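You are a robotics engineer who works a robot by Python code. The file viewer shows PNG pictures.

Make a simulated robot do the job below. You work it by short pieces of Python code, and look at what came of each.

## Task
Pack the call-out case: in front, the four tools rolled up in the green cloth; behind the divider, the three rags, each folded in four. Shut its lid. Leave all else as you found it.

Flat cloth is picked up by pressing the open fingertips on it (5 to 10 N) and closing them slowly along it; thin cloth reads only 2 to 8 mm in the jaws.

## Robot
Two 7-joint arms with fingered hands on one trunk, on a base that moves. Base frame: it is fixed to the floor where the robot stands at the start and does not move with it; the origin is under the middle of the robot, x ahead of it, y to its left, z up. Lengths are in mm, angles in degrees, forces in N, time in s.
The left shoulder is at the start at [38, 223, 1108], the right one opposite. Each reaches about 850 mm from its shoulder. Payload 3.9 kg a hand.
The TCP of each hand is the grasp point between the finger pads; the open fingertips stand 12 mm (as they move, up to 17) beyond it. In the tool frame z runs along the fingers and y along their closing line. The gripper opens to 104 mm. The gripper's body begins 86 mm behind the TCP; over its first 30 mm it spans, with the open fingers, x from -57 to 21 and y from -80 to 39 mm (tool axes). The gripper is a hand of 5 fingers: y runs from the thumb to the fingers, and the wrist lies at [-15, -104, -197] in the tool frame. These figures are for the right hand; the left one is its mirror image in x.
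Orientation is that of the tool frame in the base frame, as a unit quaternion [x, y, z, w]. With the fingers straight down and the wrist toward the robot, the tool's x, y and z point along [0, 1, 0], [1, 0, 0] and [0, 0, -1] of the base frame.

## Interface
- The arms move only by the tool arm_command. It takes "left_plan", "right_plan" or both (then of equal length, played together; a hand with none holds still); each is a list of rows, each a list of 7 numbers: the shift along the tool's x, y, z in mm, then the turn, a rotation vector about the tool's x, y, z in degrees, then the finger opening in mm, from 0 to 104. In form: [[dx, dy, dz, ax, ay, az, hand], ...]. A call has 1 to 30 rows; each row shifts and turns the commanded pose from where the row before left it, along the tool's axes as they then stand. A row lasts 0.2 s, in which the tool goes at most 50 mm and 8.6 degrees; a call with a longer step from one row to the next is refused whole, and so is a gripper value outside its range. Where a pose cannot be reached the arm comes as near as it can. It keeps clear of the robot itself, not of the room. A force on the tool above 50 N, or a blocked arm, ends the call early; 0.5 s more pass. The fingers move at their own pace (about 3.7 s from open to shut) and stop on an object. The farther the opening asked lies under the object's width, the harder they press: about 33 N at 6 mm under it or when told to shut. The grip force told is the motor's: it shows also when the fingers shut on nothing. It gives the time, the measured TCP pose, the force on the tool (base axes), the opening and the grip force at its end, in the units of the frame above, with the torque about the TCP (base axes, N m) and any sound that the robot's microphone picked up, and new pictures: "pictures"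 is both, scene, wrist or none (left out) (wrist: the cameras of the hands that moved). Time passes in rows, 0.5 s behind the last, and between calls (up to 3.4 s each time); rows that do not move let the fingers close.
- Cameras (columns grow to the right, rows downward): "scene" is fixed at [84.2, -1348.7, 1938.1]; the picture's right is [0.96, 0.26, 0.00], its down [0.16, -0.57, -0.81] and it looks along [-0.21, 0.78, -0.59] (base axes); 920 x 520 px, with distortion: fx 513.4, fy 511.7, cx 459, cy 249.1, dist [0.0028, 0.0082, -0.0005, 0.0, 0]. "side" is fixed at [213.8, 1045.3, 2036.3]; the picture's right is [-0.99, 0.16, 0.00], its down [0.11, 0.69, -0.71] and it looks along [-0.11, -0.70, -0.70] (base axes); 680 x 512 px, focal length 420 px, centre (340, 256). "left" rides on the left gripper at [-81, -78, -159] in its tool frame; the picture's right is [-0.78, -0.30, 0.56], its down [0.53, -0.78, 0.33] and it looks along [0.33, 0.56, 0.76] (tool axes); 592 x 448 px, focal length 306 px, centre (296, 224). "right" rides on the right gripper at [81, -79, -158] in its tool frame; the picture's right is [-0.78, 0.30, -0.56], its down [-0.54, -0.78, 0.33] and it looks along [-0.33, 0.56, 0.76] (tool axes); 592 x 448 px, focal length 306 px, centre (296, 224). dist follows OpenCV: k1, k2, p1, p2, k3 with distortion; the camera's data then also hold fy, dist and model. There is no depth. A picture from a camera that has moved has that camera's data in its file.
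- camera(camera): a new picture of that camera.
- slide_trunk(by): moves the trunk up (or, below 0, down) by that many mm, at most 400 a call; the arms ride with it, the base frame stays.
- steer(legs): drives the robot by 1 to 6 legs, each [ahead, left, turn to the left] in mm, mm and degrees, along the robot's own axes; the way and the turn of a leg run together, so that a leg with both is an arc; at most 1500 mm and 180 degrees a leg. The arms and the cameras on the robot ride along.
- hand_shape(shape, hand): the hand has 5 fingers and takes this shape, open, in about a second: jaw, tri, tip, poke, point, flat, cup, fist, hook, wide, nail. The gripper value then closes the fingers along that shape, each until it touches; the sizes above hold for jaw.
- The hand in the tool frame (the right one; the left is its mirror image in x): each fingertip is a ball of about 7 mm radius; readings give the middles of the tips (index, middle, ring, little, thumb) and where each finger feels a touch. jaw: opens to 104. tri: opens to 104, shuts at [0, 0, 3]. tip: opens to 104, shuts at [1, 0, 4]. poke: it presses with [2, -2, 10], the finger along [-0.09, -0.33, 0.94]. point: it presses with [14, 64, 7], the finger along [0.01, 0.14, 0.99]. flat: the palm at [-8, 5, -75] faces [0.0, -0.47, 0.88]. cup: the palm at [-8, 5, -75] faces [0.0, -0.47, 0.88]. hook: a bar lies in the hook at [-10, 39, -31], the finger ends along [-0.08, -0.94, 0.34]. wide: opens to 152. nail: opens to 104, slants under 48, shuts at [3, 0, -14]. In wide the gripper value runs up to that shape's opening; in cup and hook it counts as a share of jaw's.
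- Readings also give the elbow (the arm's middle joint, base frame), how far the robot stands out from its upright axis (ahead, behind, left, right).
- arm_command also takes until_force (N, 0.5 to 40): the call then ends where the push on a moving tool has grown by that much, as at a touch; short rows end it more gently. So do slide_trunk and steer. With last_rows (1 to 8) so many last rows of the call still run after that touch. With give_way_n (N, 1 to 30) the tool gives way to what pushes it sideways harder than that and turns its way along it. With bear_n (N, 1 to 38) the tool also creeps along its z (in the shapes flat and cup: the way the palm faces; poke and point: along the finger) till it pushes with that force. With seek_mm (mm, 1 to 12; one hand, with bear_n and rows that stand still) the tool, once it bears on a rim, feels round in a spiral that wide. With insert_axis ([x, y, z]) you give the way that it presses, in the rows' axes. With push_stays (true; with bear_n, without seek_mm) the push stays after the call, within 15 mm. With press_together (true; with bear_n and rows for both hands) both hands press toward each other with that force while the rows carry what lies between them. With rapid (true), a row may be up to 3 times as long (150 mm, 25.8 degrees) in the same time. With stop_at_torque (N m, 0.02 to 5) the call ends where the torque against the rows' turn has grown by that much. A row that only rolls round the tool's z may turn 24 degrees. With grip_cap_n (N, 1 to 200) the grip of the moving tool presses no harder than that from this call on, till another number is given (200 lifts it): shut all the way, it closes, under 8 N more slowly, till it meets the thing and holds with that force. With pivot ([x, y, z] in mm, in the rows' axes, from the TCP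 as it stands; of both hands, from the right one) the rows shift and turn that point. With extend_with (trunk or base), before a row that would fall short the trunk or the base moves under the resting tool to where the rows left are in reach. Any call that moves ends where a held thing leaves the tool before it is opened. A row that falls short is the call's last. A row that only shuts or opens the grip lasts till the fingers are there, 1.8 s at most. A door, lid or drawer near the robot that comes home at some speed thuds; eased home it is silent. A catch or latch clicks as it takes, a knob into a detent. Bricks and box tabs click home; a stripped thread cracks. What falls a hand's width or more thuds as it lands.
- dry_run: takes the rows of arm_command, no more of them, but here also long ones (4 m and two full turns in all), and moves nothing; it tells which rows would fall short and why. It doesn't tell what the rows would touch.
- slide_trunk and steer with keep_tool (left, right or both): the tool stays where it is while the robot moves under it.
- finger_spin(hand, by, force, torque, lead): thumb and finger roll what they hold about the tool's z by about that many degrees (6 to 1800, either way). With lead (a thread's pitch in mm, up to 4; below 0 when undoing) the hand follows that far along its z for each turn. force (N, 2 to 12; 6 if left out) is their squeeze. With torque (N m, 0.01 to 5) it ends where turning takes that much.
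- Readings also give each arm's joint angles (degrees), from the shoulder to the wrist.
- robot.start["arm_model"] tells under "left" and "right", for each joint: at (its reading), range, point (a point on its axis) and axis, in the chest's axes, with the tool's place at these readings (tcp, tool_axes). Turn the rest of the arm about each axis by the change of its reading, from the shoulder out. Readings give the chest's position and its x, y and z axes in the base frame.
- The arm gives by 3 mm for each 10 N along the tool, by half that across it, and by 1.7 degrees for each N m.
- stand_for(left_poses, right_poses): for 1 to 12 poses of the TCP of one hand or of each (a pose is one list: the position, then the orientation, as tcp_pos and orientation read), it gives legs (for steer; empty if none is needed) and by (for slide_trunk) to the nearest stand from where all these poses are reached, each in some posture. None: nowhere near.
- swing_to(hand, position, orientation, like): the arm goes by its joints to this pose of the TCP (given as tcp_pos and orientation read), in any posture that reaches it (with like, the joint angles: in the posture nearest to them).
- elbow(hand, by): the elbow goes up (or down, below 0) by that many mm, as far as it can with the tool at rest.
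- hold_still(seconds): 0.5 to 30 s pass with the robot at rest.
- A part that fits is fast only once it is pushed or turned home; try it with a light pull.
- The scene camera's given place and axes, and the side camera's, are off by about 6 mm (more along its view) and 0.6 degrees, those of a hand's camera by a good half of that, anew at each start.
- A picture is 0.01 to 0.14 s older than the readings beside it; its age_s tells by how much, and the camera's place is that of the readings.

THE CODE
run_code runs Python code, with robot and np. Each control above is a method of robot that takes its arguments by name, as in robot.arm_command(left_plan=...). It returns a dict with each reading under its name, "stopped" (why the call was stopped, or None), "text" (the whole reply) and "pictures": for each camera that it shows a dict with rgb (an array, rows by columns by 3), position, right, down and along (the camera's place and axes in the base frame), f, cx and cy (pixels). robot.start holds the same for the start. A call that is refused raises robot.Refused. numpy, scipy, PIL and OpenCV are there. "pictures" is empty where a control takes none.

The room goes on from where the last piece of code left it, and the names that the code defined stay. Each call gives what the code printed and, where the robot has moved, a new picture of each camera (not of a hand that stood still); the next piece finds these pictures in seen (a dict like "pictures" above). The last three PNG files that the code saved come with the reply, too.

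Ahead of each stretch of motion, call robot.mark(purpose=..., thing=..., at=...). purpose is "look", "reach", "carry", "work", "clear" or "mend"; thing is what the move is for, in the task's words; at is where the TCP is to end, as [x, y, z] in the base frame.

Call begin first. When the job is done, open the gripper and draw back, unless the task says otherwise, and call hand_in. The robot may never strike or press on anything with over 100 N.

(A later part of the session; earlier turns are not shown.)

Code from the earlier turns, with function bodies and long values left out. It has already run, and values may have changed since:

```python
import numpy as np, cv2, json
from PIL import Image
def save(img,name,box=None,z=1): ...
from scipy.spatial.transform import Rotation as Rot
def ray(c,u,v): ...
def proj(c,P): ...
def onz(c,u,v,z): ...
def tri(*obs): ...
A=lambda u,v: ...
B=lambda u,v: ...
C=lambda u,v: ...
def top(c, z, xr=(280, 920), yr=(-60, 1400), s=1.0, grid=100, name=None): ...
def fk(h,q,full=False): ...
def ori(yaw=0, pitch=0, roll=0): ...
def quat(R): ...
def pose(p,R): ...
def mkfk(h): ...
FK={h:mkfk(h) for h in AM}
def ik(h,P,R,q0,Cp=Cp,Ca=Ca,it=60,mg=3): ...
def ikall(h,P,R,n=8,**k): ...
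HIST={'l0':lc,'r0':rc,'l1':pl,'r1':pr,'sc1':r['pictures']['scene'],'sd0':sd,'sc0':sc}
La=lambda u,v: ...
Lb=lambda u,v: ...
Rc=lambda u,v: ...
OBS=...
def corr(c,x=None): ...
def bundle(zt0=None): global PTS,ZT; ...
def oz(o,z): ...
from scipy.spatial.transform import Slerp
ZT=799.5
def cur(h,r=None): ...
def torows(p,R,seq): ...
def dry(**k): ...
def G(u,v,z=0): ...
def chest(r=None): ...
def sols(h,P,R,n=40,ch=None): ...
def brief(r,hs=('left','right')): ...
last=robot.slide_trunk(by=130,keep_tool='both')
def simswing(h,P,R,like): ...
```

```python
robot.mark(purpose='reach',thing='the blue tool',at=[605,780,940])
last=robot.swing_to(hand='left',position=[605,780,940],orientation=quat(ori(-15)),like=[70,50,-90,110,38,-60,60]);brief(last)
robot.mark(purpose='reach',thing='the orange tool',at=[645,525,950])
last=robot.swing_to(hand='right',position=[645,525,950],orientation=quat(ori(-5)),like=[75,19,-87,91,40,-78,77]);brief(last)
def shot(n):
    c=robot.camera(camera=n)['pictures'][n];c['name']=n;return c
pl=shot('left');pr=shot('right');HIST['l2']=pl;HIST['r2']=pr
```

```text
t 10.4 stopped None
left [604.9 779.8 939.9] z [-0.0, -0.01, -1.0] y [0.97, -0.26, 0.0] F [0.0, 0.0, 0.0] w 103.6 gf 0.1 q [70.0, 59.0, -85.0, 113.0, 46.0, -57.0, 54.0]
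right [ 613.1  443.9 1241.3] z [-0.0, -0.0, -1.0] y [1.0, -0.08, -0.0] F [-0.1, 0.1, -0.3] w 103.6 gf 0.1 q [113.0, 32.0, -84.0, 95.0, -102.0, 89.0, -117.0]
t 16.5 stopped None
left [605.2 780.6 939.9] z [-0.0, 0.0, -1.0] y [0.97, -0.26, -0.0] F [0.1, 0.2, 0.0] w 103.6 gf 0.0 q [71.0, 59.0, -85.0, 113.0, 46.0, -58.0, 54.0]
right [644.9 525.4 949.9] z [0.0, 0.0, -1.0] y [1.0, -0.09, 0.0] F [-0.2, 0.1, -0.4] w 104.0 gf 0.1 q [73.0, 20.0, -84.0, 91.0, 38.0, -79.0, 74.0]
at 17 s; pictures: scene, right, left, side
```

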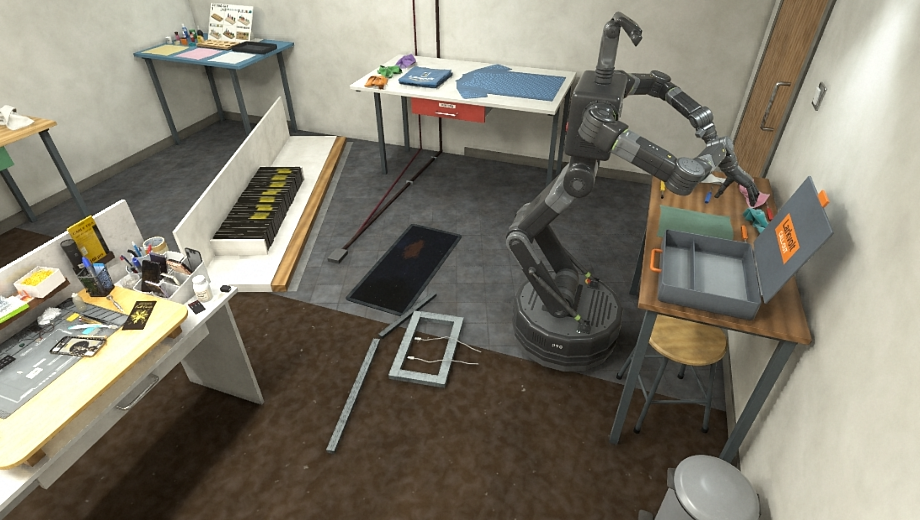

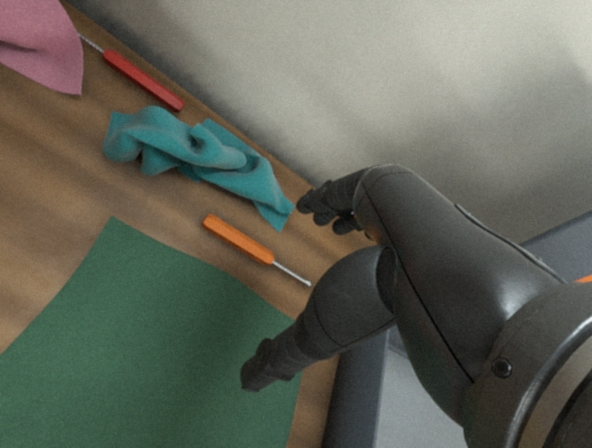

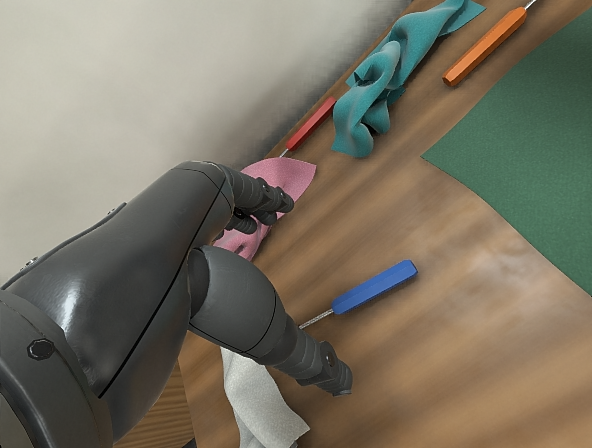

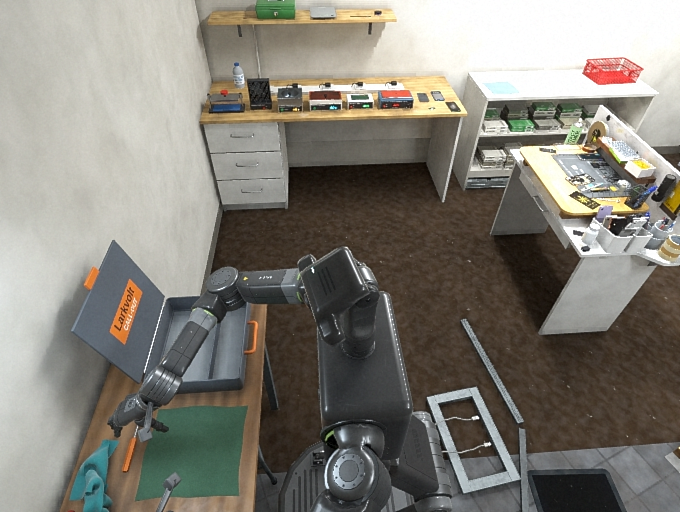

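```python
PTS0=dict(PTS);PTS0.update(bneck=np.array([632.8,816.4,807.4]),bbutt=np.array([609.3,727.9,807.4]))
def overlay(c,pts,name,box=None,z=3,raw=False):
    cc=c if raw else corr(c);box=box or (0,0,c['rgb'].shape[1],c['rgb'].shape[0])
    im=np.array(Image.fromarray(c['rgb']).crop(box).resize((int((box[2]-box[0])*z),int((box[3]-box[1])*z)),Image.LANCZOS))
    for n,P in pts.items():
        if (np.array(P)-cc['position'])@cc['along']<=0:continue
        u,v=(proj(cc,P)[0]+.5-box[:2])*z
        if 0<=u<im.shape[1] and 0<=v<im.shape[0]:
            cv2.circle(im,(int(u),int(v)),3,(255,255,0),1);cv2.putText(im,str(n),(int(u)+5,int(v)-5),0,.5,(255,255,0),1)
    Image.fromarray(im).save(name)
overlay(pl,PTS0,'a.png',(270,0,592,340),4);overlay(pr,PTS0,'b.png',(50,20,350,320),4)
```

```text
at 17 s; pictures: a.png, b.png
```

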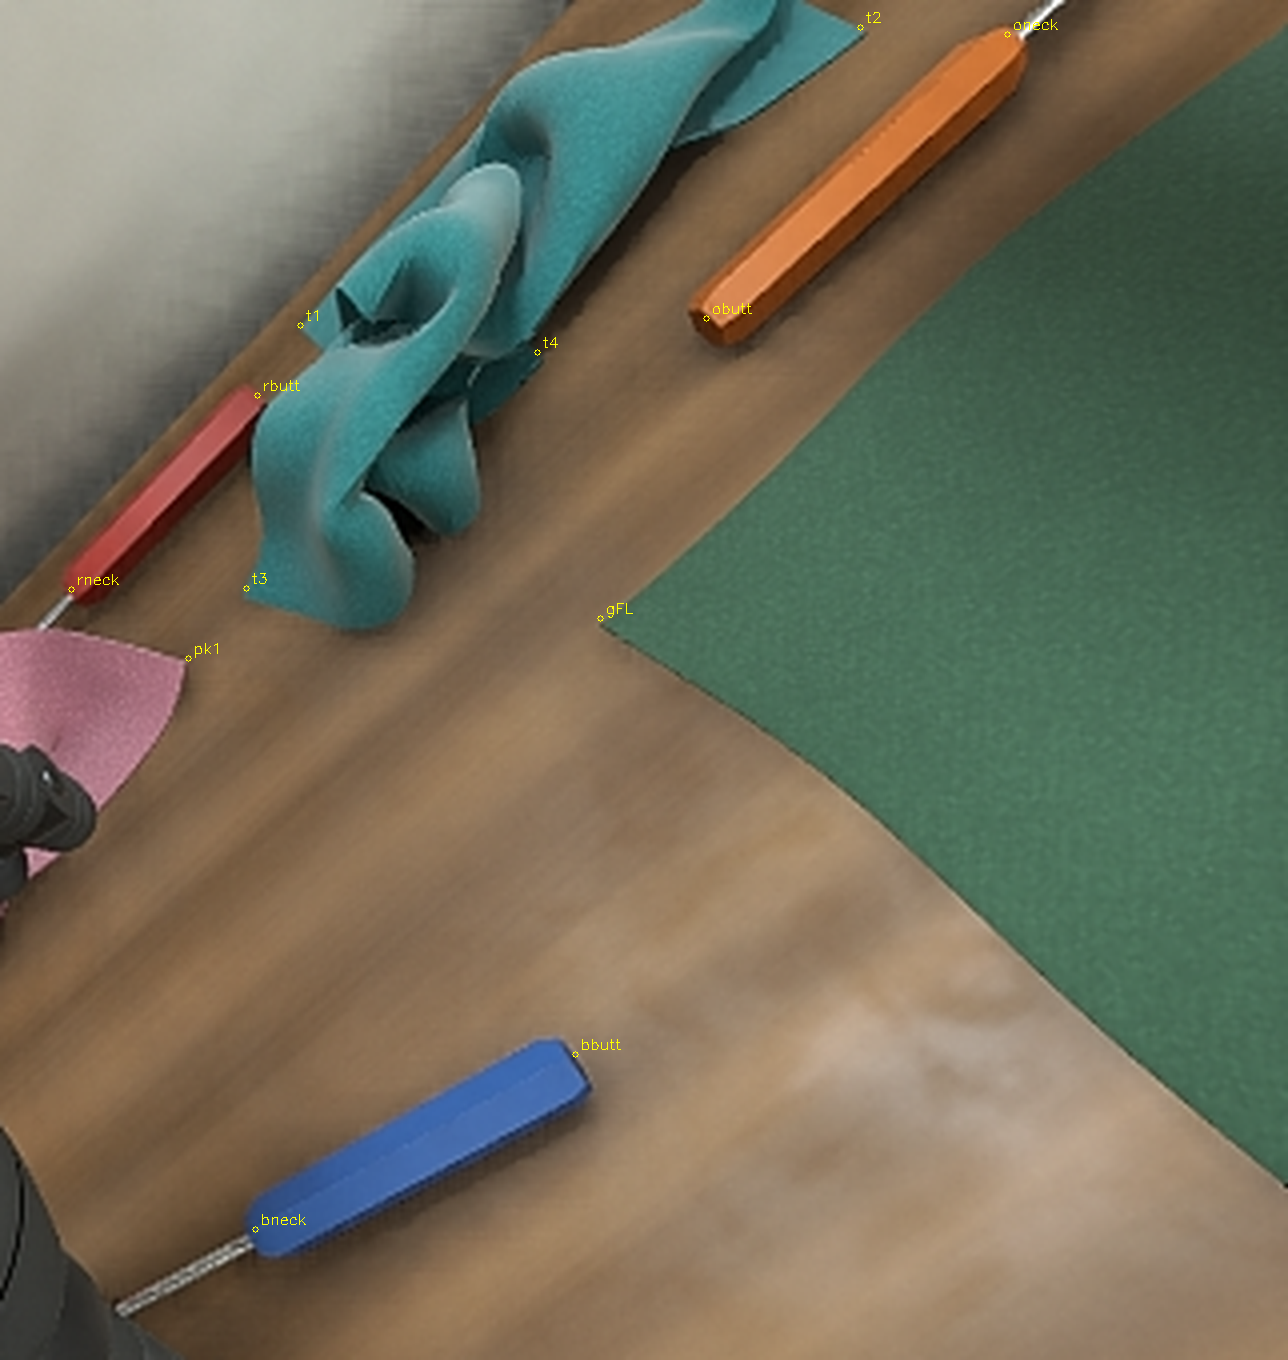

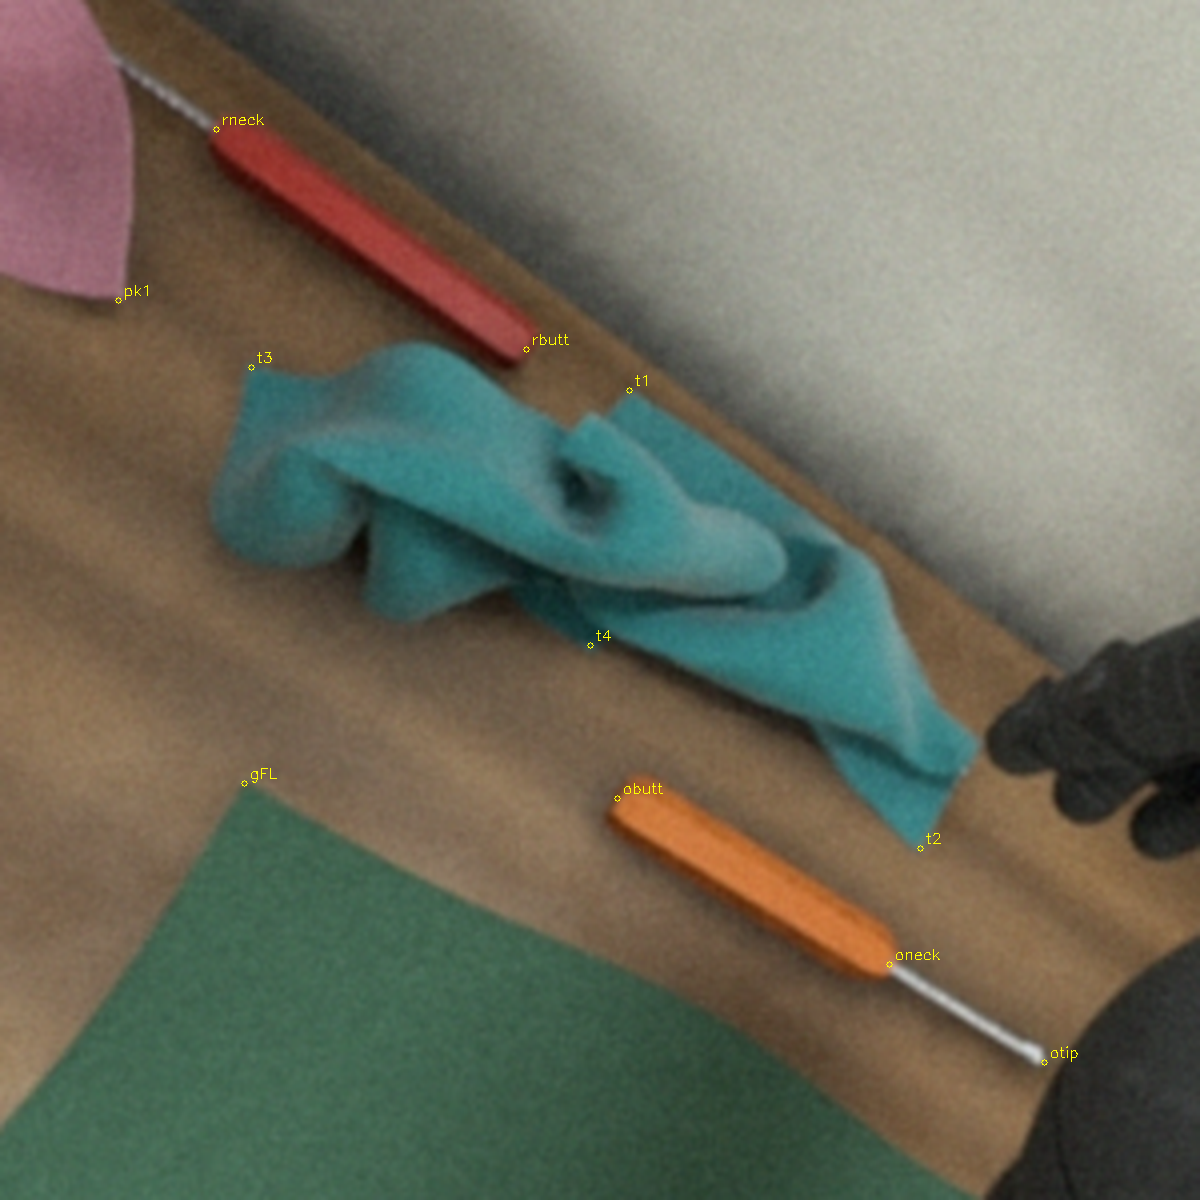

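```python
L2=lambda u,v:(HIST['l2'],270+u/4-.5,v/4-.5);R2=lambda u,v:(HIST['r2'],50+u/4-.5,20+v/4-.5)
for n,o in (('gFL',[L2(600,625),R2(247,781)]),('t1',[L2(300,330),R2(634,393)]),('t2',[L2(867,35),R2(919,851)]),('t3',[L2(245,597),R2(251,368)]),('t4',[L2(546,361),R2(591,652)]),('pk1',[L2(187,661),R2(122,301)]),('oneck',[L2(1018,38),R2(890,967)]),('obutt',[L2(705,324)]),('rneck',[L2(73,597),R2(213,130)]),('otip',[R2(1044,1059)])):OBS[n]+=o
OBS['bneck']=[Lb(556,181),L2(253,1240)];OBS['bbutt']=[Lb(810,91),L2(574,1062)]
bundle()
for n in ('gNR','gFR','gNL','gFL','otip','oneck','obutt','rneck','rbutt','bneck','bbutt'):print(n,PTS[n])
for n,o in (('yneck',Lb(1076,640)),('ybutt',Lb(766,760)),('ytip',C(468,792)),('yneck0',C(421,808))):print(n,oz(o,ZT+8))

from scipy.interpolate import PchipInterpolator
def path(p0,R0_,g0,wps,n=None,v=38,w=7.0,rnd=.35,ease=.3):
    """smooth rows through waypoints (pos,R,opening); corners rounded"""
    Ps=[np.array(p0,float)]+[np.array(x[0],float) for x in wps];Rs=[R0_]+[x[1] for x in wps];gs=[g0]+[x[2] for x in wps]
    seg=[max(np.linalg.norm(Ps[i+1]-Ps[i])/v,np.degrees(Rot.from_matrix(Rs[i].T@Rs[i+1]).magnitude())/w,.05) if len(wps[i])<4 else wps[i][3] for i in range(len(wps))]
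    s=np.r_[0,np.cumsum(seg)];sl=Slerp(s,Rot.from_matrix(np.array(Rs)));Ps=np.array(Ps)
    def lin(t): return np.array([np.interp(t,s,Ps[:,k]) for k in range(3)]),sl(np.clip(t,0,s[-1]))
    def at(t):
        for i in range(1,len(s)-1):
            d=rnd*min(seg[i-1],seg[i])
            if abs(t-s[i])<d:
                a=(t-s[i]+d)/(2*d);(pa,ra),(pb,rb)=lin(s[i]-d+a*d),lin(s[i]+a*d)
                return pa+(pb-pa)*a,(ra*Rot.from_rotvec((ra.inv()*rb).as_rotvec()*a)).as_matrix()
        p,r=lin(t);return p,r.as_matrix()
    n=n or max(1,int(np.ceil(s[-1]*(1+.25*ease))))
    while True:
        a=np.arange(1,n+1)/n;ts=s[-1]*((1-ease)*a+ease*(3*a*a-2*a**3))
        seq=[at(t)+(float(np.interp(t,s,gs)),) for t in ts];rows=np.array(torows(Ps[0],R0_,seq))
        if np.linalg.norm(rows[:,:3],axis=1).max()<49.5 and np.linalg.norm(rows[:,3:6],axis=1).max()<8.5:return rows.tolist()
        n+=1
GC={'left':104.,'right':104.}
def mk(n=None,opt={},**k):
    pl_={h:path(*cur(h),GC[h],w,n=n,**opt) for h,w in k.items()}
    while len({len(x) for x in pl_.values()})>1:
        m=max(len(x) for x in pl_.values());pl_={h:path(*cur(h),GC[h],w,n=m,**opt) for h,w in k.items()}
    return pl_
def run(pl_,check=True,quiet=False,**kw):
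    global last
    m=len(next(iter(pl_.values())))
    for i in range(0,m,30):
        a={h+'_plan':x[i:i+30] for h,x in pl_.items()}
        if check:
            d=robot.dry_run(**a)
            if 'short' in d['text']:
                print('NOT RUN:',d['text']);raise RuntimeError('short')
        r=robot.arm_command(**a,**kw);last={**last,**r}
        for k in list(last):
            if k not in r and not k.startswith(('chest','robot x','trunk')) and k.split('_',1)[-1] not in('tcp_pos','orientation','wrist_force','moment','gripper_width','grip_force','shape','fingertips','joint angles','elbow'):del last[k]
        for h in pl_:GC[h]=a[h+'_plan'][-1][6]
        if r['stopped']:break
    if not quiet:brief(last,list(pl_))
    return r
def go(left=None,right=None,n=None,opt={},hold=0,**kw):
    k={h:w for h,w in (('left',left),('right',right)) if w};pl_=mk(n,opt,**k)
    for h in pl_:pl_[h]+=[[0,0,0,0,0,0,pl_[h][-1][6]]]*hold
    return run(pl_,**kw)
def tips(h):
    p,R=cur(h);return p+np.array(last[h+'_fingertips'])@R.T
def axis(butt,neck):
    d=np.array(neck)-butt;d[2]=0;d/=np.linalg.norm(d);e=d if d[1]>0 else -d
    return d,-np.degrees(np.arctan2(e[0],e[1]))
dB,yB=axis(PTS['bbutt'],PTS['bneck']);dO,yO=axis(PTS['obutt'],PTS['oneck'])
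gB=PTS['bbutt']+24*dB;gO=PTS['obutt']+32*dO;print(gB,yB,gO,yO)
Z=lambda p,z:np.array([p[0],p[1],z],float)
robot.mark(purpose='reach',thing='the orange and blue tools',at=Z(gO,840).tolist())
GC={'left':36.,'right':36.}
go(left=[(Z(gB,880),ori(yB),36),(Z(gB,840),ori(yB),36)],right=[(Z(gO,890),ori(yO),36),(Z(gO,840),ori(yO),36)],n=11)
print(last['left_fingertips'],last['right_fingertips'])
```

```text
left [-0.02, -0.08, 1.53, -0.37, -0.04, 0.24]
right [0.82, -0.24, -1.44, -0.11, 0.32, 0.04]
side [-0.11, 2.95, -2.62, -0.28, 0.18, -0.27]
scene [1.4, -0.1, 2.73, -0.19, 0.17, 0.29]
ZT 797.4381329640592 rms 12.338724904335772
gNR [395.9 425.  799.4]
gFR [665.7 395.2 799.3]
gNL [420.5 673.1 799.9]
gFL [690.7 643.7 800.2]
otip [713.  417.5 808.7]
oneck [716.6 477.5 811.4]
obutt [726.5 567.5 809.9]
rneck [847.7 734.8 809.1]
rbutt [844.2 644.6 807. ]
bneck [ 484.8  714.6 1164.3]
bbutt [ 515.   721.6 1082.7]
yneck [494.5 708.2 805.4]
ybutt [507.7 761.9 805.4]
ytip [429.2 724.2 805.4]
yneck0 [435.2 790.3 805.4]
[ 491.6  716.2 1082.7] -76.95066335784607 [723.  535.7 809.9] -6.273808673359201
t 19.3 stopped None
left [491.2 715.5 839.7] z [-0.0, -0.0, -1.0] y [0.22, -0.97, 0.0] F [0.2, -0.1, 0.3] w 36.0 gf 0.1 q [65.0, 56.0, -98.0, 109.0, 82.0, -33.0, -25.0]
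right [722.9 536.  839.9] z [-0.0, -0.0, -1.0] y [0.99, -0.11, 0.0] F [-0.2, 0.5, -0.4] w 36.0 gf 0.0 q [66.0, 6.0, -86.0, 55.0, 35.0, -58.0, 66.0]
   left joints allow a turn about the tool's z of [180.0, -120.0]
   right joints allow a turn about the tool's z of [40.0, -70.0]
[[-5.2, 24.9, 3.4], [11.0, 26.0, 3.1], [27.2, 26.8, 0.2], [42.9, 28.4, -12.7], [-0.4, -25.6, 2.5]] [[6.6, 25.0, 4.3], [-11.5, 25.1, 4.2], [-27.1, 25.3, -0.3], [-42.5, 27.6, -11.4], [-0.2, -25.5, 3.5]]
at 19 s; pictures: scene, right, left, side
```

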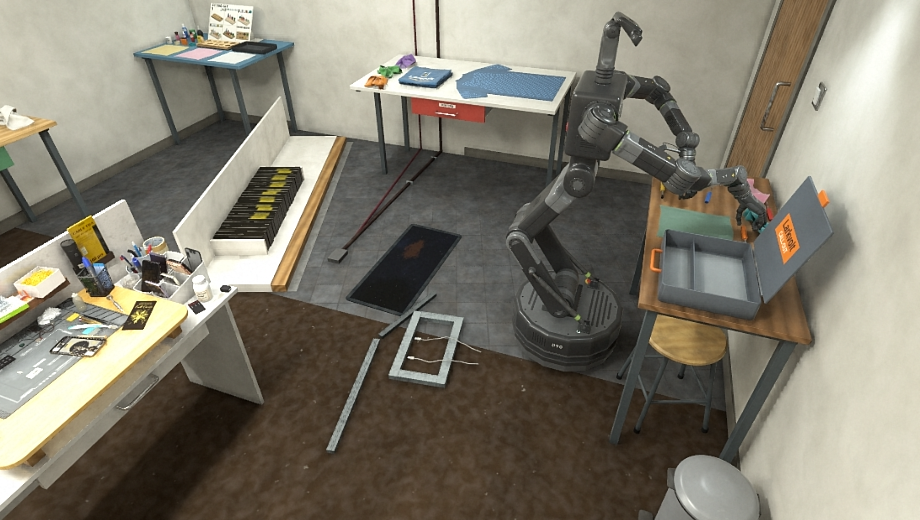

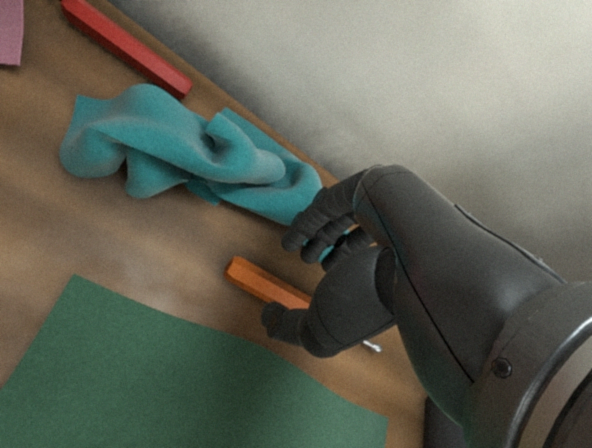

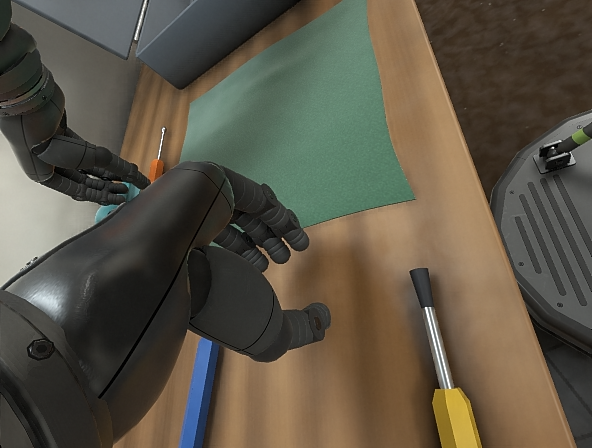

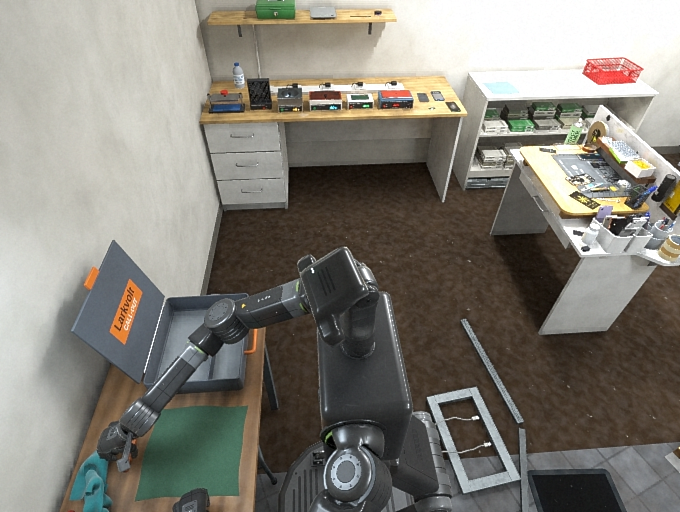

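```python
Lb=lambda u,v:(HIST['l1'],290+u/4-.5,200+v/4-.5)
OBS['bneck']=[Lb(556,181),L2(253,1240)];OBS['bbutt']=[Lb(810,91),L2(574,1062)]
HIST['l3']=shot('left');HIST['r3']=shot('right')
OBS['gNL'].append((HIST['l3'],415.3,199));OBS['gFL'].append((HIST['r3'],75,274));OBS['t3'].append((HIST['r3'],77,95));OBS['t4'].append((HIST['r3'],218.5,204.5))
OBS['yneck']=[Lb(1076,640),(HIST['l3'],447,389)];OBS['ytip']=[C(468,792),(HIST['l3'],418,269)];OBS['otip'].append((HIST['r3'],381,350))
bundle()
for n in PTS:print(n,PTS[n],[np.round(proj(corr(c),PTS[n])[0]-[u,v],1).tolist() for c,u,v in OBS[n]])
print(oz(Lb(766,760),ZT+8))
dB,yB=axis(PTS['bbutt'],PTS['bneck']);dO,yO=axis(PTS['obutt'],PTS['oneck'])
gB=PTS['bbutt']+24*dB;gO=PTS['obutt']+32*dO;print(gB,yB,gO,yO)
overlay(HIST['l3'],PTS,'a.png',z=2);overlay(HIST['r3'],{**PTS,'g':gO,'i':tips('right')[0],'t':tips('right')[4]},'b.png',z=2)
```

```text
left [-1.04, 1.27, 1.59, -0.34, -0.07, 0.26]
right [-1.34, -1.5, -2.51, -0.21, 0.39, 0.1]
side [0.51, 2.13, -2.97, -0.33, 0.16, -0.34]
scene [1.59, -0.24, 2.94, -0.17, 0.14, 0.28]
ZT 797.911284550497 rms 0.7079906096209277
gNR [395.4 426.6 800. ] [[0.3, 0.1], [-0.0, -0.1]]
gFR [665.1 397.  799.8] [[0.4, 0.2], [-0.3, 0.3], [0.7, -0.1]]
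gNL [419.  673.8 800.6] [[0.1, 0.1], [1.0, 0.5], [-0.3, -0.2], [-0.2, 0.2]]
gFL [690.2 645.3 800.5] [[-0.6, -0.1], [-0.1, 0.9], [-0.0, 0.2], [0.1, -0.3], [0.5, -0.0], [0.4, 0.7], [-0.4, -0.4]]
otip [712.1 419.5 809.7] [[-0.1, -0.3], [-0.1, -0.4], [-0.5, -0.3], [0.4, 0.5], [-0.2, -0.1]]
oneck [716.1 479.4 811.6] [[0.0, 0.1], [0.0, -0.2], [-0.3, 0.9], [-0.5, -0.0], [0.3, 0.2]]
obutt [726.  569.3 810.3] [[-0.3, 0.8], [0.4, 0.1], [-0.0, -1.0], [0.4, -0.0]]
rneck [847.4 736.4 809.3] [[-0.2, 0.4], [-0.7, 0.0], [-0.2, -0.2], [0.4, 0.2]]
rbutt [844.1 646.1 806.8] [[-0.4, -0.2], [-0.0, 0.4]]
pk1 [786.  725.6 807.5] [[0.1, -0.2], [0.1, -0.2], [0.4, 0.3], [-0.0, -0.2]]
t1 [859.9 616.4 799.7] [[-0.1, -0.1], [0.2, 0.1], [-0.0, -0.1], [0.4, -0.4], [-0.7, -0.3]]
t2 [762.9 476.  799.7] [[0.1, 0.5], [0.1, 0.4], [0.7, 0.0], [-0.5, -0.4], [0.2, -0.1]]
t3 [791.6 697.7 802.4] [[-0.3, 0.4], [-0.8, -0.0], [0.4, -0.3], [-0.3, -0.1], [0.4, -0.0]]
t4 [769.  590.8 799.8] [[0.5, 0.2], [0.8, 0.5], [-0.8, -0.4], [0.9, -0.3], [-2.2, 0.2]]
lidTL [ 779.1  342.7 1157. ] [[0.3, 0.4], [-0.1, -0.1], [0.2, 0.0]]
lidTR [ 751.8    4.9 1156.2] [[-0.3, 0.1], [-0.8, 0.3], [0.2, -0.2]]
lidBL [705.1 348.2 879. ] [[-0.3, 0.2], [0.0, -0.3], [-0.2, 0.3]]
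lab1 [ 740.5  276.6 1054.5] [[-0.0, -0.1], [0.0, 0.0]]
lab2 [723.3 277.6 986.4] [[0.3, -0.2], [-0.1, 0.2], [0.6, 0.0]]
tNR [327.   16.4 797.4] [[0.4, -0.5], [0.5, -0.5]]
tFR [824.2 -20.  797.7] [[0.1, 0.1], [0.1, -0.3]]
hl [697.8 311.2 876.8] [[0.1, -0.4], [0.0, 0.7], [0.4, -0.4]]
divL [506.6 353.3 864.4] [[-2.3, -0.2], [0.1, 0.5]]
bneck [630.5 820.  811.1] [[0.1, 0.1], [-0.0, -0.1]]
bbutt [607.8 732.1 810.9] [[-0.1, -0.2], [0.1, 0.1]]
yneck [433.3 785.3 810.5] [[-0.2, 0.3], [-0.1, -0.1]]
ytip [429.2 722.6 809.6] [[-0.2, -0.5], [0.2, -0.0]]
[438.7 878.3 805.9]
[613.8 755.4 810.9] -14.5112361778392 [722.5 537.5 810.3] -6.275243736848736
at 19 s; pictures: a.png, b.png
```

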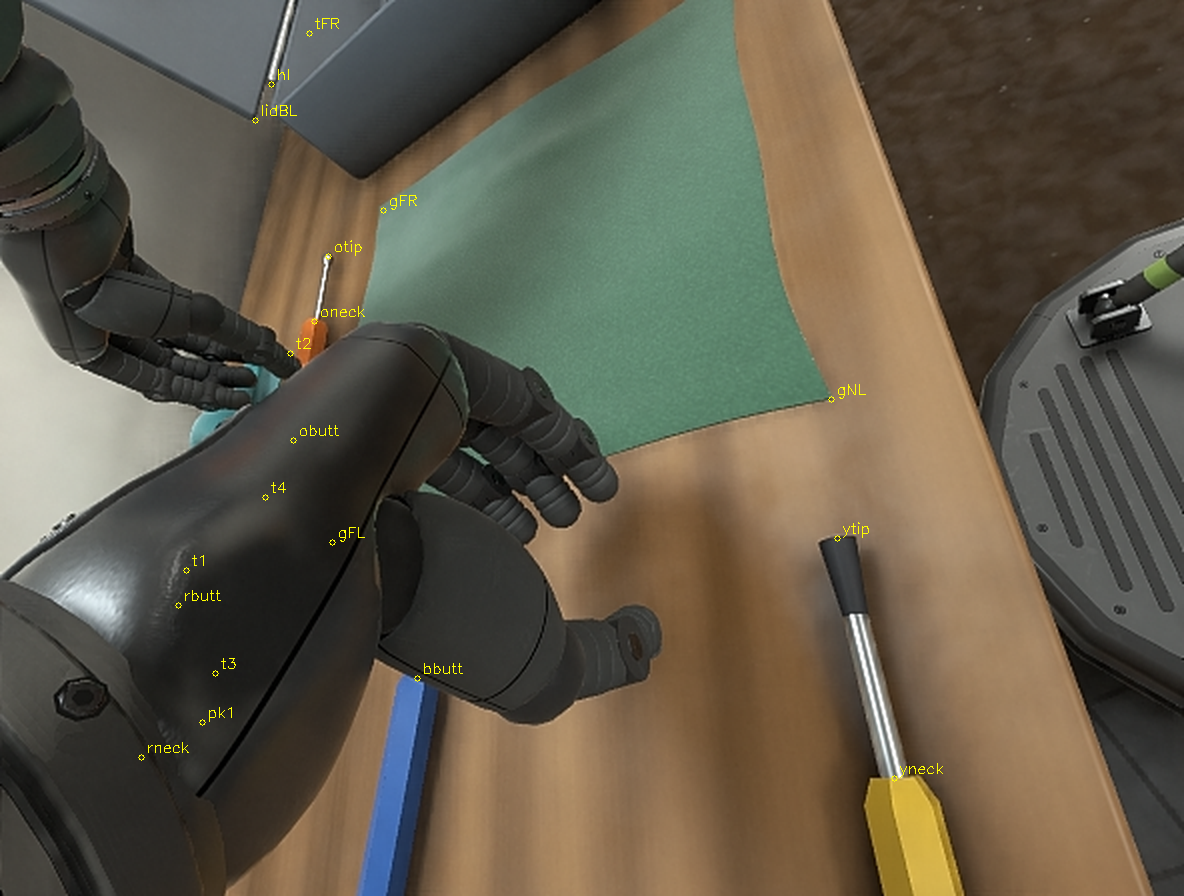

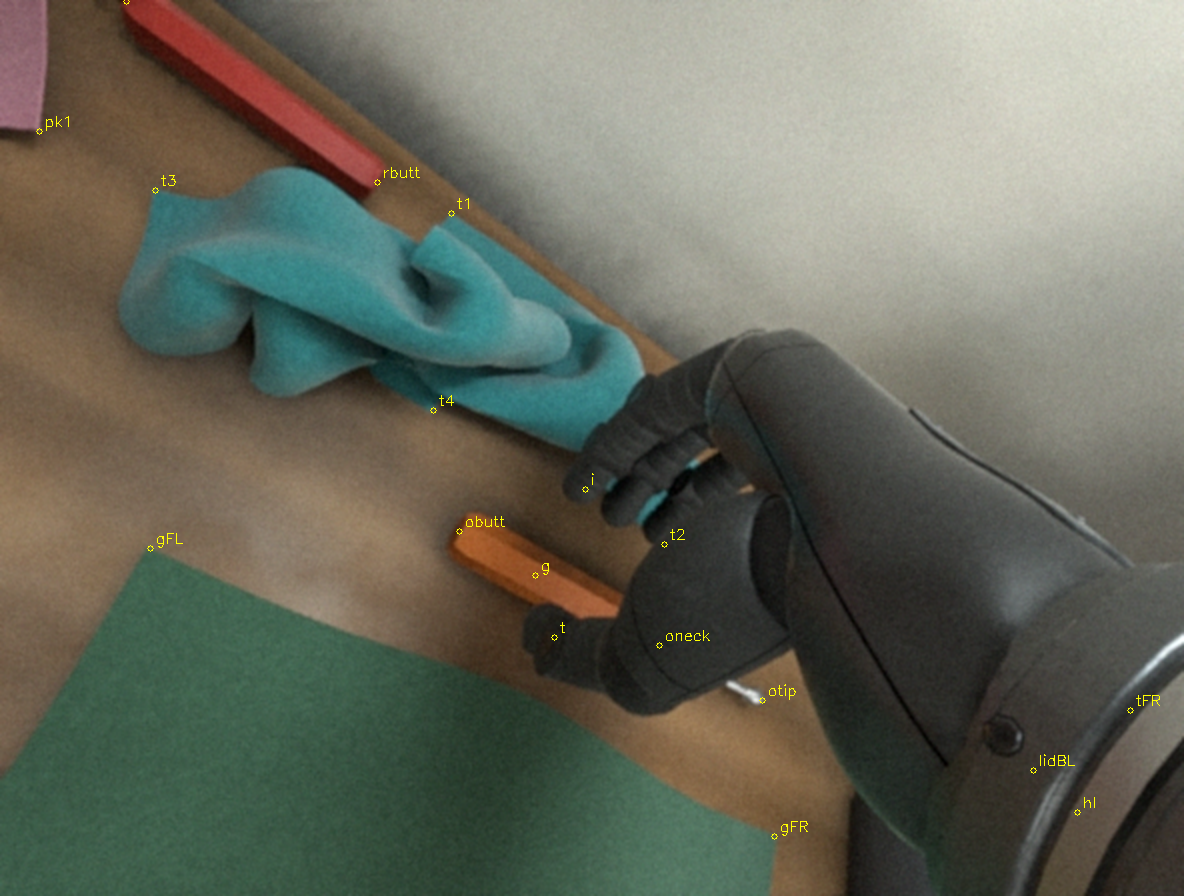

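```python
robot.mark(purpose='reach',thing='the blue and orange tools',at=Z(gB,818).tolist())
go(left=[(Z(gB,862),ori(yB),36),(Z(gB,819),ori(yB),36)],right=[(Z(gO,819),ori(yO),36)],opt=dict(rnd=.2))
r=go(right=[(Z(gO,806),ori(yO),36)],n=7,opt=dict(ease=0),until_force=2.5)
print(tips('right'))
```

```text
t 22.1 stopped None
left [613.7 755.5 819.7] z [0.01, -0.0, -1.0] y [0.97, -0.25, 0.01] F [0.0, -0.1, 0.4] w 36.0 gf 0.0 q [54.0, 49.0, -82.0, 99.0, 30.0, -50.0, 59.0]
right [722.5 537.  819.4] z [-0.0, -0.0, -1.0] y [0.99, -0.11, 0.0] F [-0.3, 0.4, -0.4] w 36.0 gf 0.0 q [64.0, 4.0, -87.0, 52.0, 34.0, -56.0, 66.0]
   left joints allow a turn about the tool's z of [30.0, -150.0]
   right joints allow a turn about the tool's z of [40.0, -40.0]
t 23.8 stopped stopped in row 6 (right hand): the force on the tool changed by as much as was asked; the commanded pose now lies on the row's line, as far along as the tool got
right [723.3 537.6 812.1] z [0.0, -0.0, -1.0] y [0.99, -0.11, 0.0] F [-0.5, 0.1, 0.5] w 36.4 gf 0.1 q [64.0, 4.0, -86.0, 50.0, 33.0, -54.0, 66.0]
   right joints allow a turn about the tool's z of [40.0, -40.0]
   right_touch [[10.1, 26.3, 11.8], None, None, None, None]
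[[748.9 541.5 807.9]
 [747.  523.5 808. ]
 [745.5 507.9 812.5]
 [746.1 492.4 823.6]
 [697.9 540.1 808.5]]
at 24 s; pictures: scene, right, left, side
```

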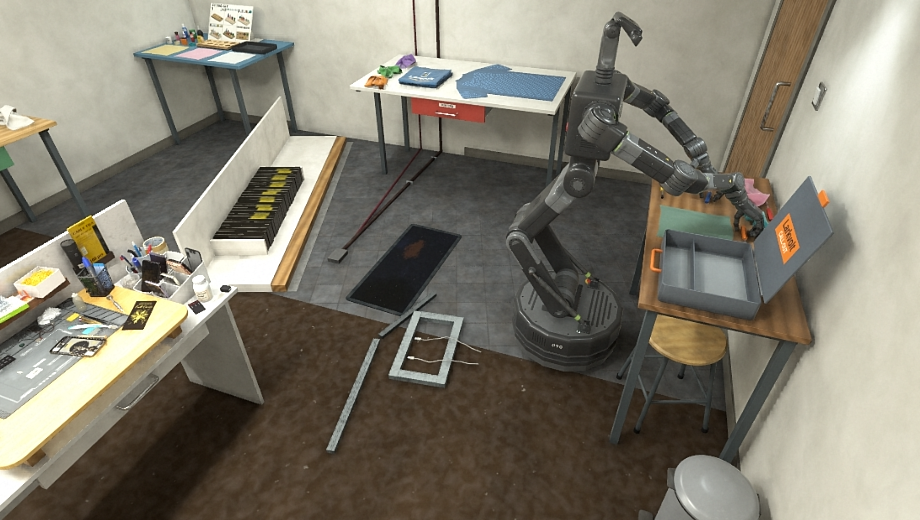

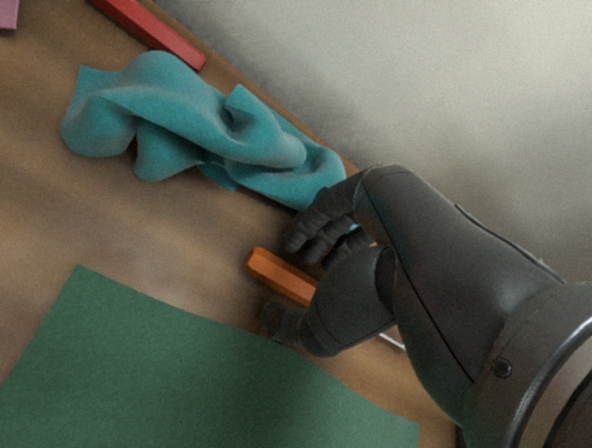

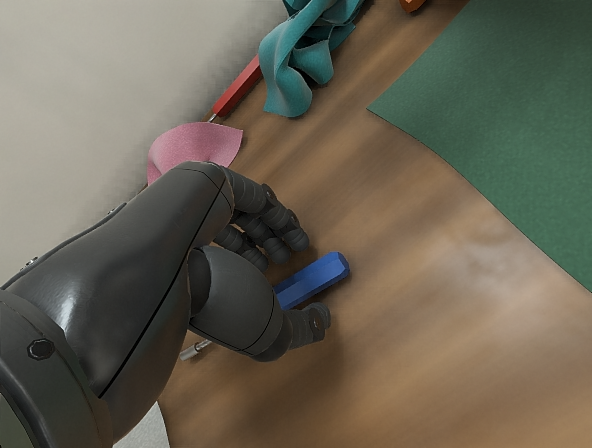

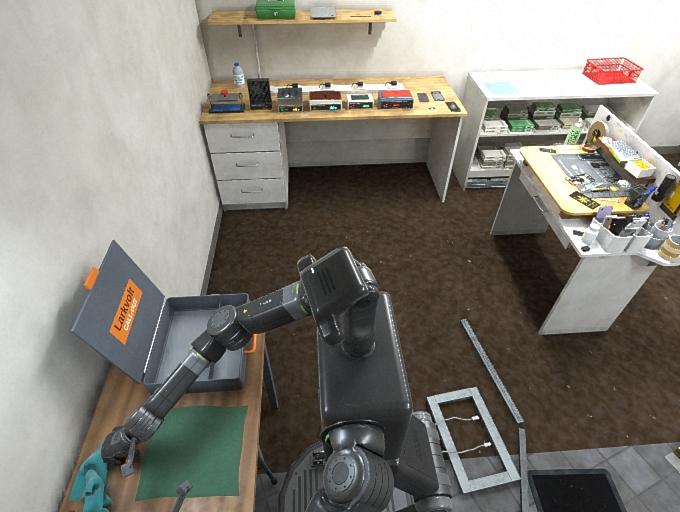

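```python
ZT=800.;G0=np.array([407.2,550.2,ZT])
robot.mark(purpose='reach',thing='the blue and orange tools',at=Z(gB,813).tolist())
go(left=[(Z(gB,813),ori(yB),32)],right=[(Z(gO,813.3),ori(yO),32)],n=2,quiet=True)
def grip(cap=None,n=1,**k):
    kw={'grip_cap_n':cap} if cap else {}
    return run({h:[[0,0,0,0,0,0,g]]*n for h,g in k.items()},check=False,**kw)
grip(cap=15,n=2,left=8,right=8)
print(last['left_fingertips'],last['right_fingertips'])
```

```text
t 27.8 stopped None
left [613.9 754.5 813.5] z [0.01, -0.0, -1.0] y [0.97, -0.25, 0.01] F [-0.1, -0.1, 0.1] w 16.8 gf 15.3 q [53.0, 48.0, -82.0, 99.0, 29.0, -50.0, 59.0]
right [721.8 537.6 813.1] z [-0.0, 0.0, -1.0] y [0.99, -0.11, -0.0] F [0.0, 0.0, -0.3] w 15.2 gf 15.1 q [64.0, 4.0, -86.0, 51.0, 33.0, -55.0, 66.0]
   right joints allow a turn about the tool's z of [40.0, -40.0]
   left joints allow a turn about the tool's z of [30.0, -150.0]
   left_mean force [-0.11, -0.09, 0.14]
   left_touch [[-6.4, 10.5, 2.7], [10.6, 9.2, 3.1], [27.0, 6.3, 1.8], None, [-1.4, -8.1, 1.4]]
   right_mean force [-0.17, 0.13, -0.31]
   right_touch [[6.1, 9.7, 3.1], [-11.0, 9.3, 3.5], [-27.4, 6.9, 1.0], None, [0.0, -8.0, 3.8]]
[[-5.8, 14.9, 4.4], [11.2, 14.0, 3.7], [26.8, 11.7, -0.6], [43.3, 12.7, -11.3], [-1.5, -12.7, 2.0]] [[6.3, 14.3, 3.5], [-11.3, 13.5, 3.0], [-27.9, 12.4, 0.0], [-41.6, 11.9, -11.9], [0.0, -13.9, 3.8]]
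at 28 s; pictures: scene, right, left, side
```

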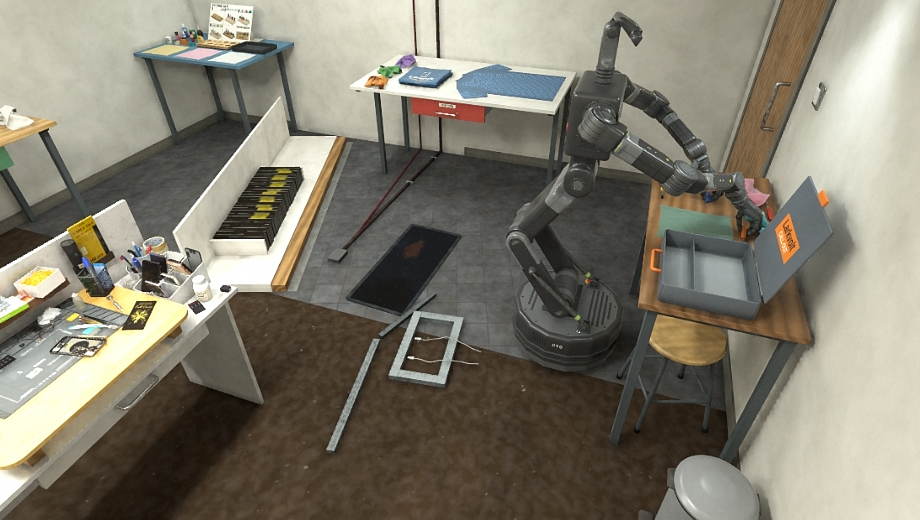

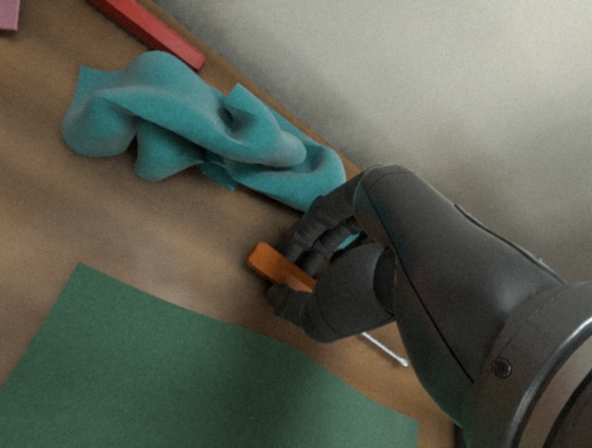

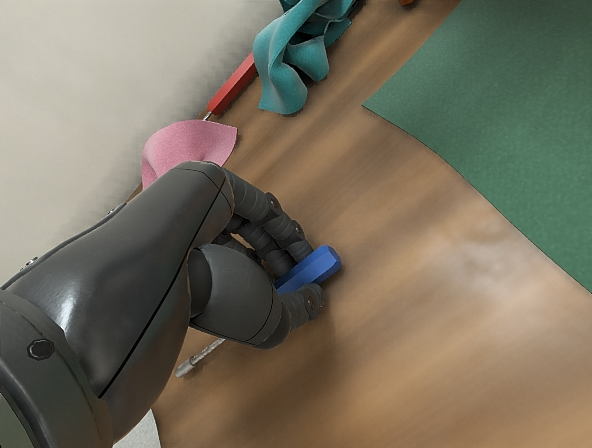

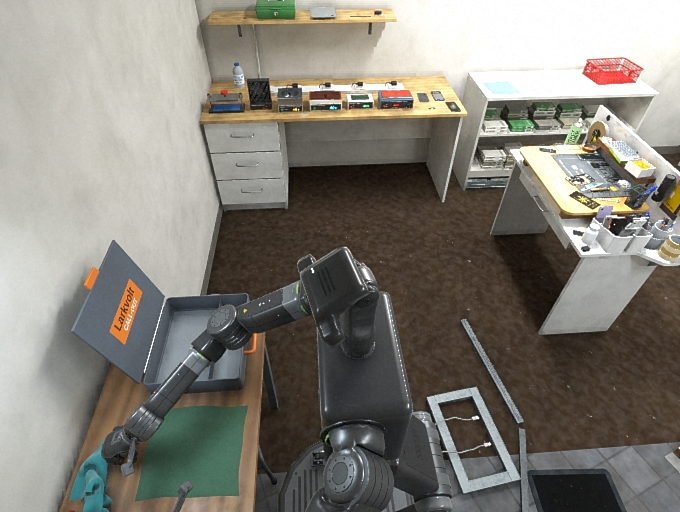

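```python
pl=shot('left');pr=shot('right')
top(corr(pl),810,xr=(560,700),yr=(690,910),s=4,grid=20,name='a.png');top(corr(pr),810,xr=(660,780),yr=(390,610),s=4,grid=20,name='b.png')
print(onz(corr(pl),179,374,809),onz(corr(pr),406,364,809))
```

```text
[633.1 880.2 809. ] [699.6 422.  809. ]
at 28 s; pictures: a.png, b.png
```

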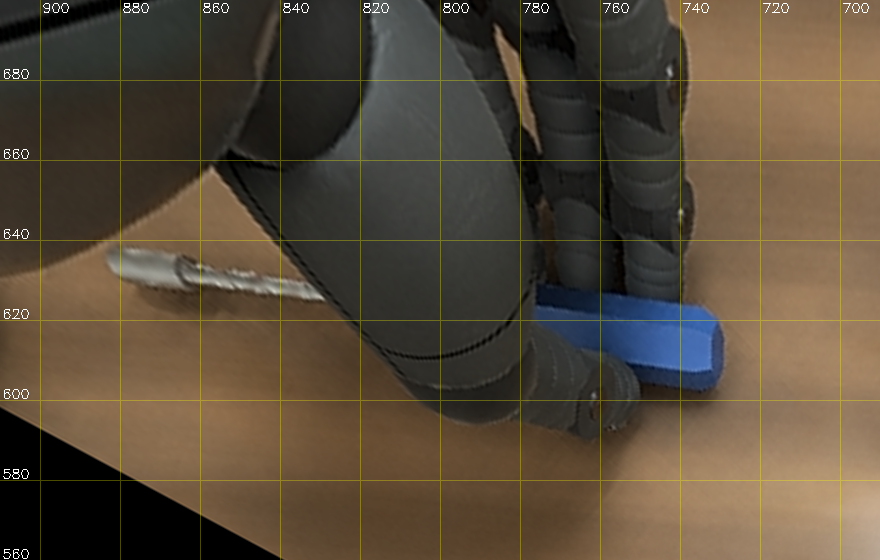

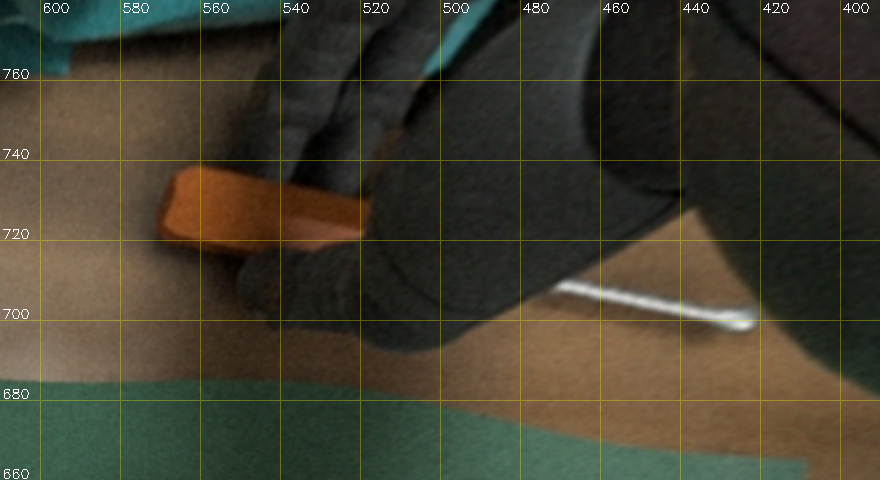

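```python
pO=G(81,61,15.5);pL,RL=cur('left');pR,RR=cur('right')
robot.mark(purpose='carry',thing='the orange tool',at=pO.tolist())
go(right=[(Z(pR,858),RR,8),(Z(pO,858),ori(-1.1),8),(pO,ori(-1.1),8,2.2)],left=[(Z(pL,870),RL,8),([585,800,885],ori(-12),8),([560,800,885],ori(-12),8,6)],opt=dict(v=32))
```

```text
t 30.6 stopped None
left [559.9 799.9 885.8] z [-0.01, 0.0, -1.0] y [0.98, -0.21, -0.01] F [0.1, 0.0, 0.1] w 16.8 gf 15.4 q [55.0, 63.0, -79.0, 118.0, 34.0, -57.0, 60.0]
right [494.3 601.8 815.8] z [-0.01, -0.0, -1.0] y [1.0, -0.02, -0.01] F [-0.1, 0.1, -0.4] w 14.8 gf 15.4 q [55.0, 14.0, -96.0, 102.0, 16.0, -85.0, 92.0]
   right joints allow a turn about the tool's z of [100.0, -70.0]
   left joints allow a turn about the tool's z of [210.0, -120.0]
   left_touch [[-5.9, 10.0, 2.6], [10.6, 8.5, 3.3], [26.6, 7.0, 1.7], None, [0.0, -8.0, 1.9]]
   right_touch [[6.5, 9.8, 2.5], [-10.1, 8.7, 3.5], [-28.7, 8.6, 0.6], None, [-0.9, -8.1, 3.7]]
at 31 s; pictures: scene, right, left, side
```

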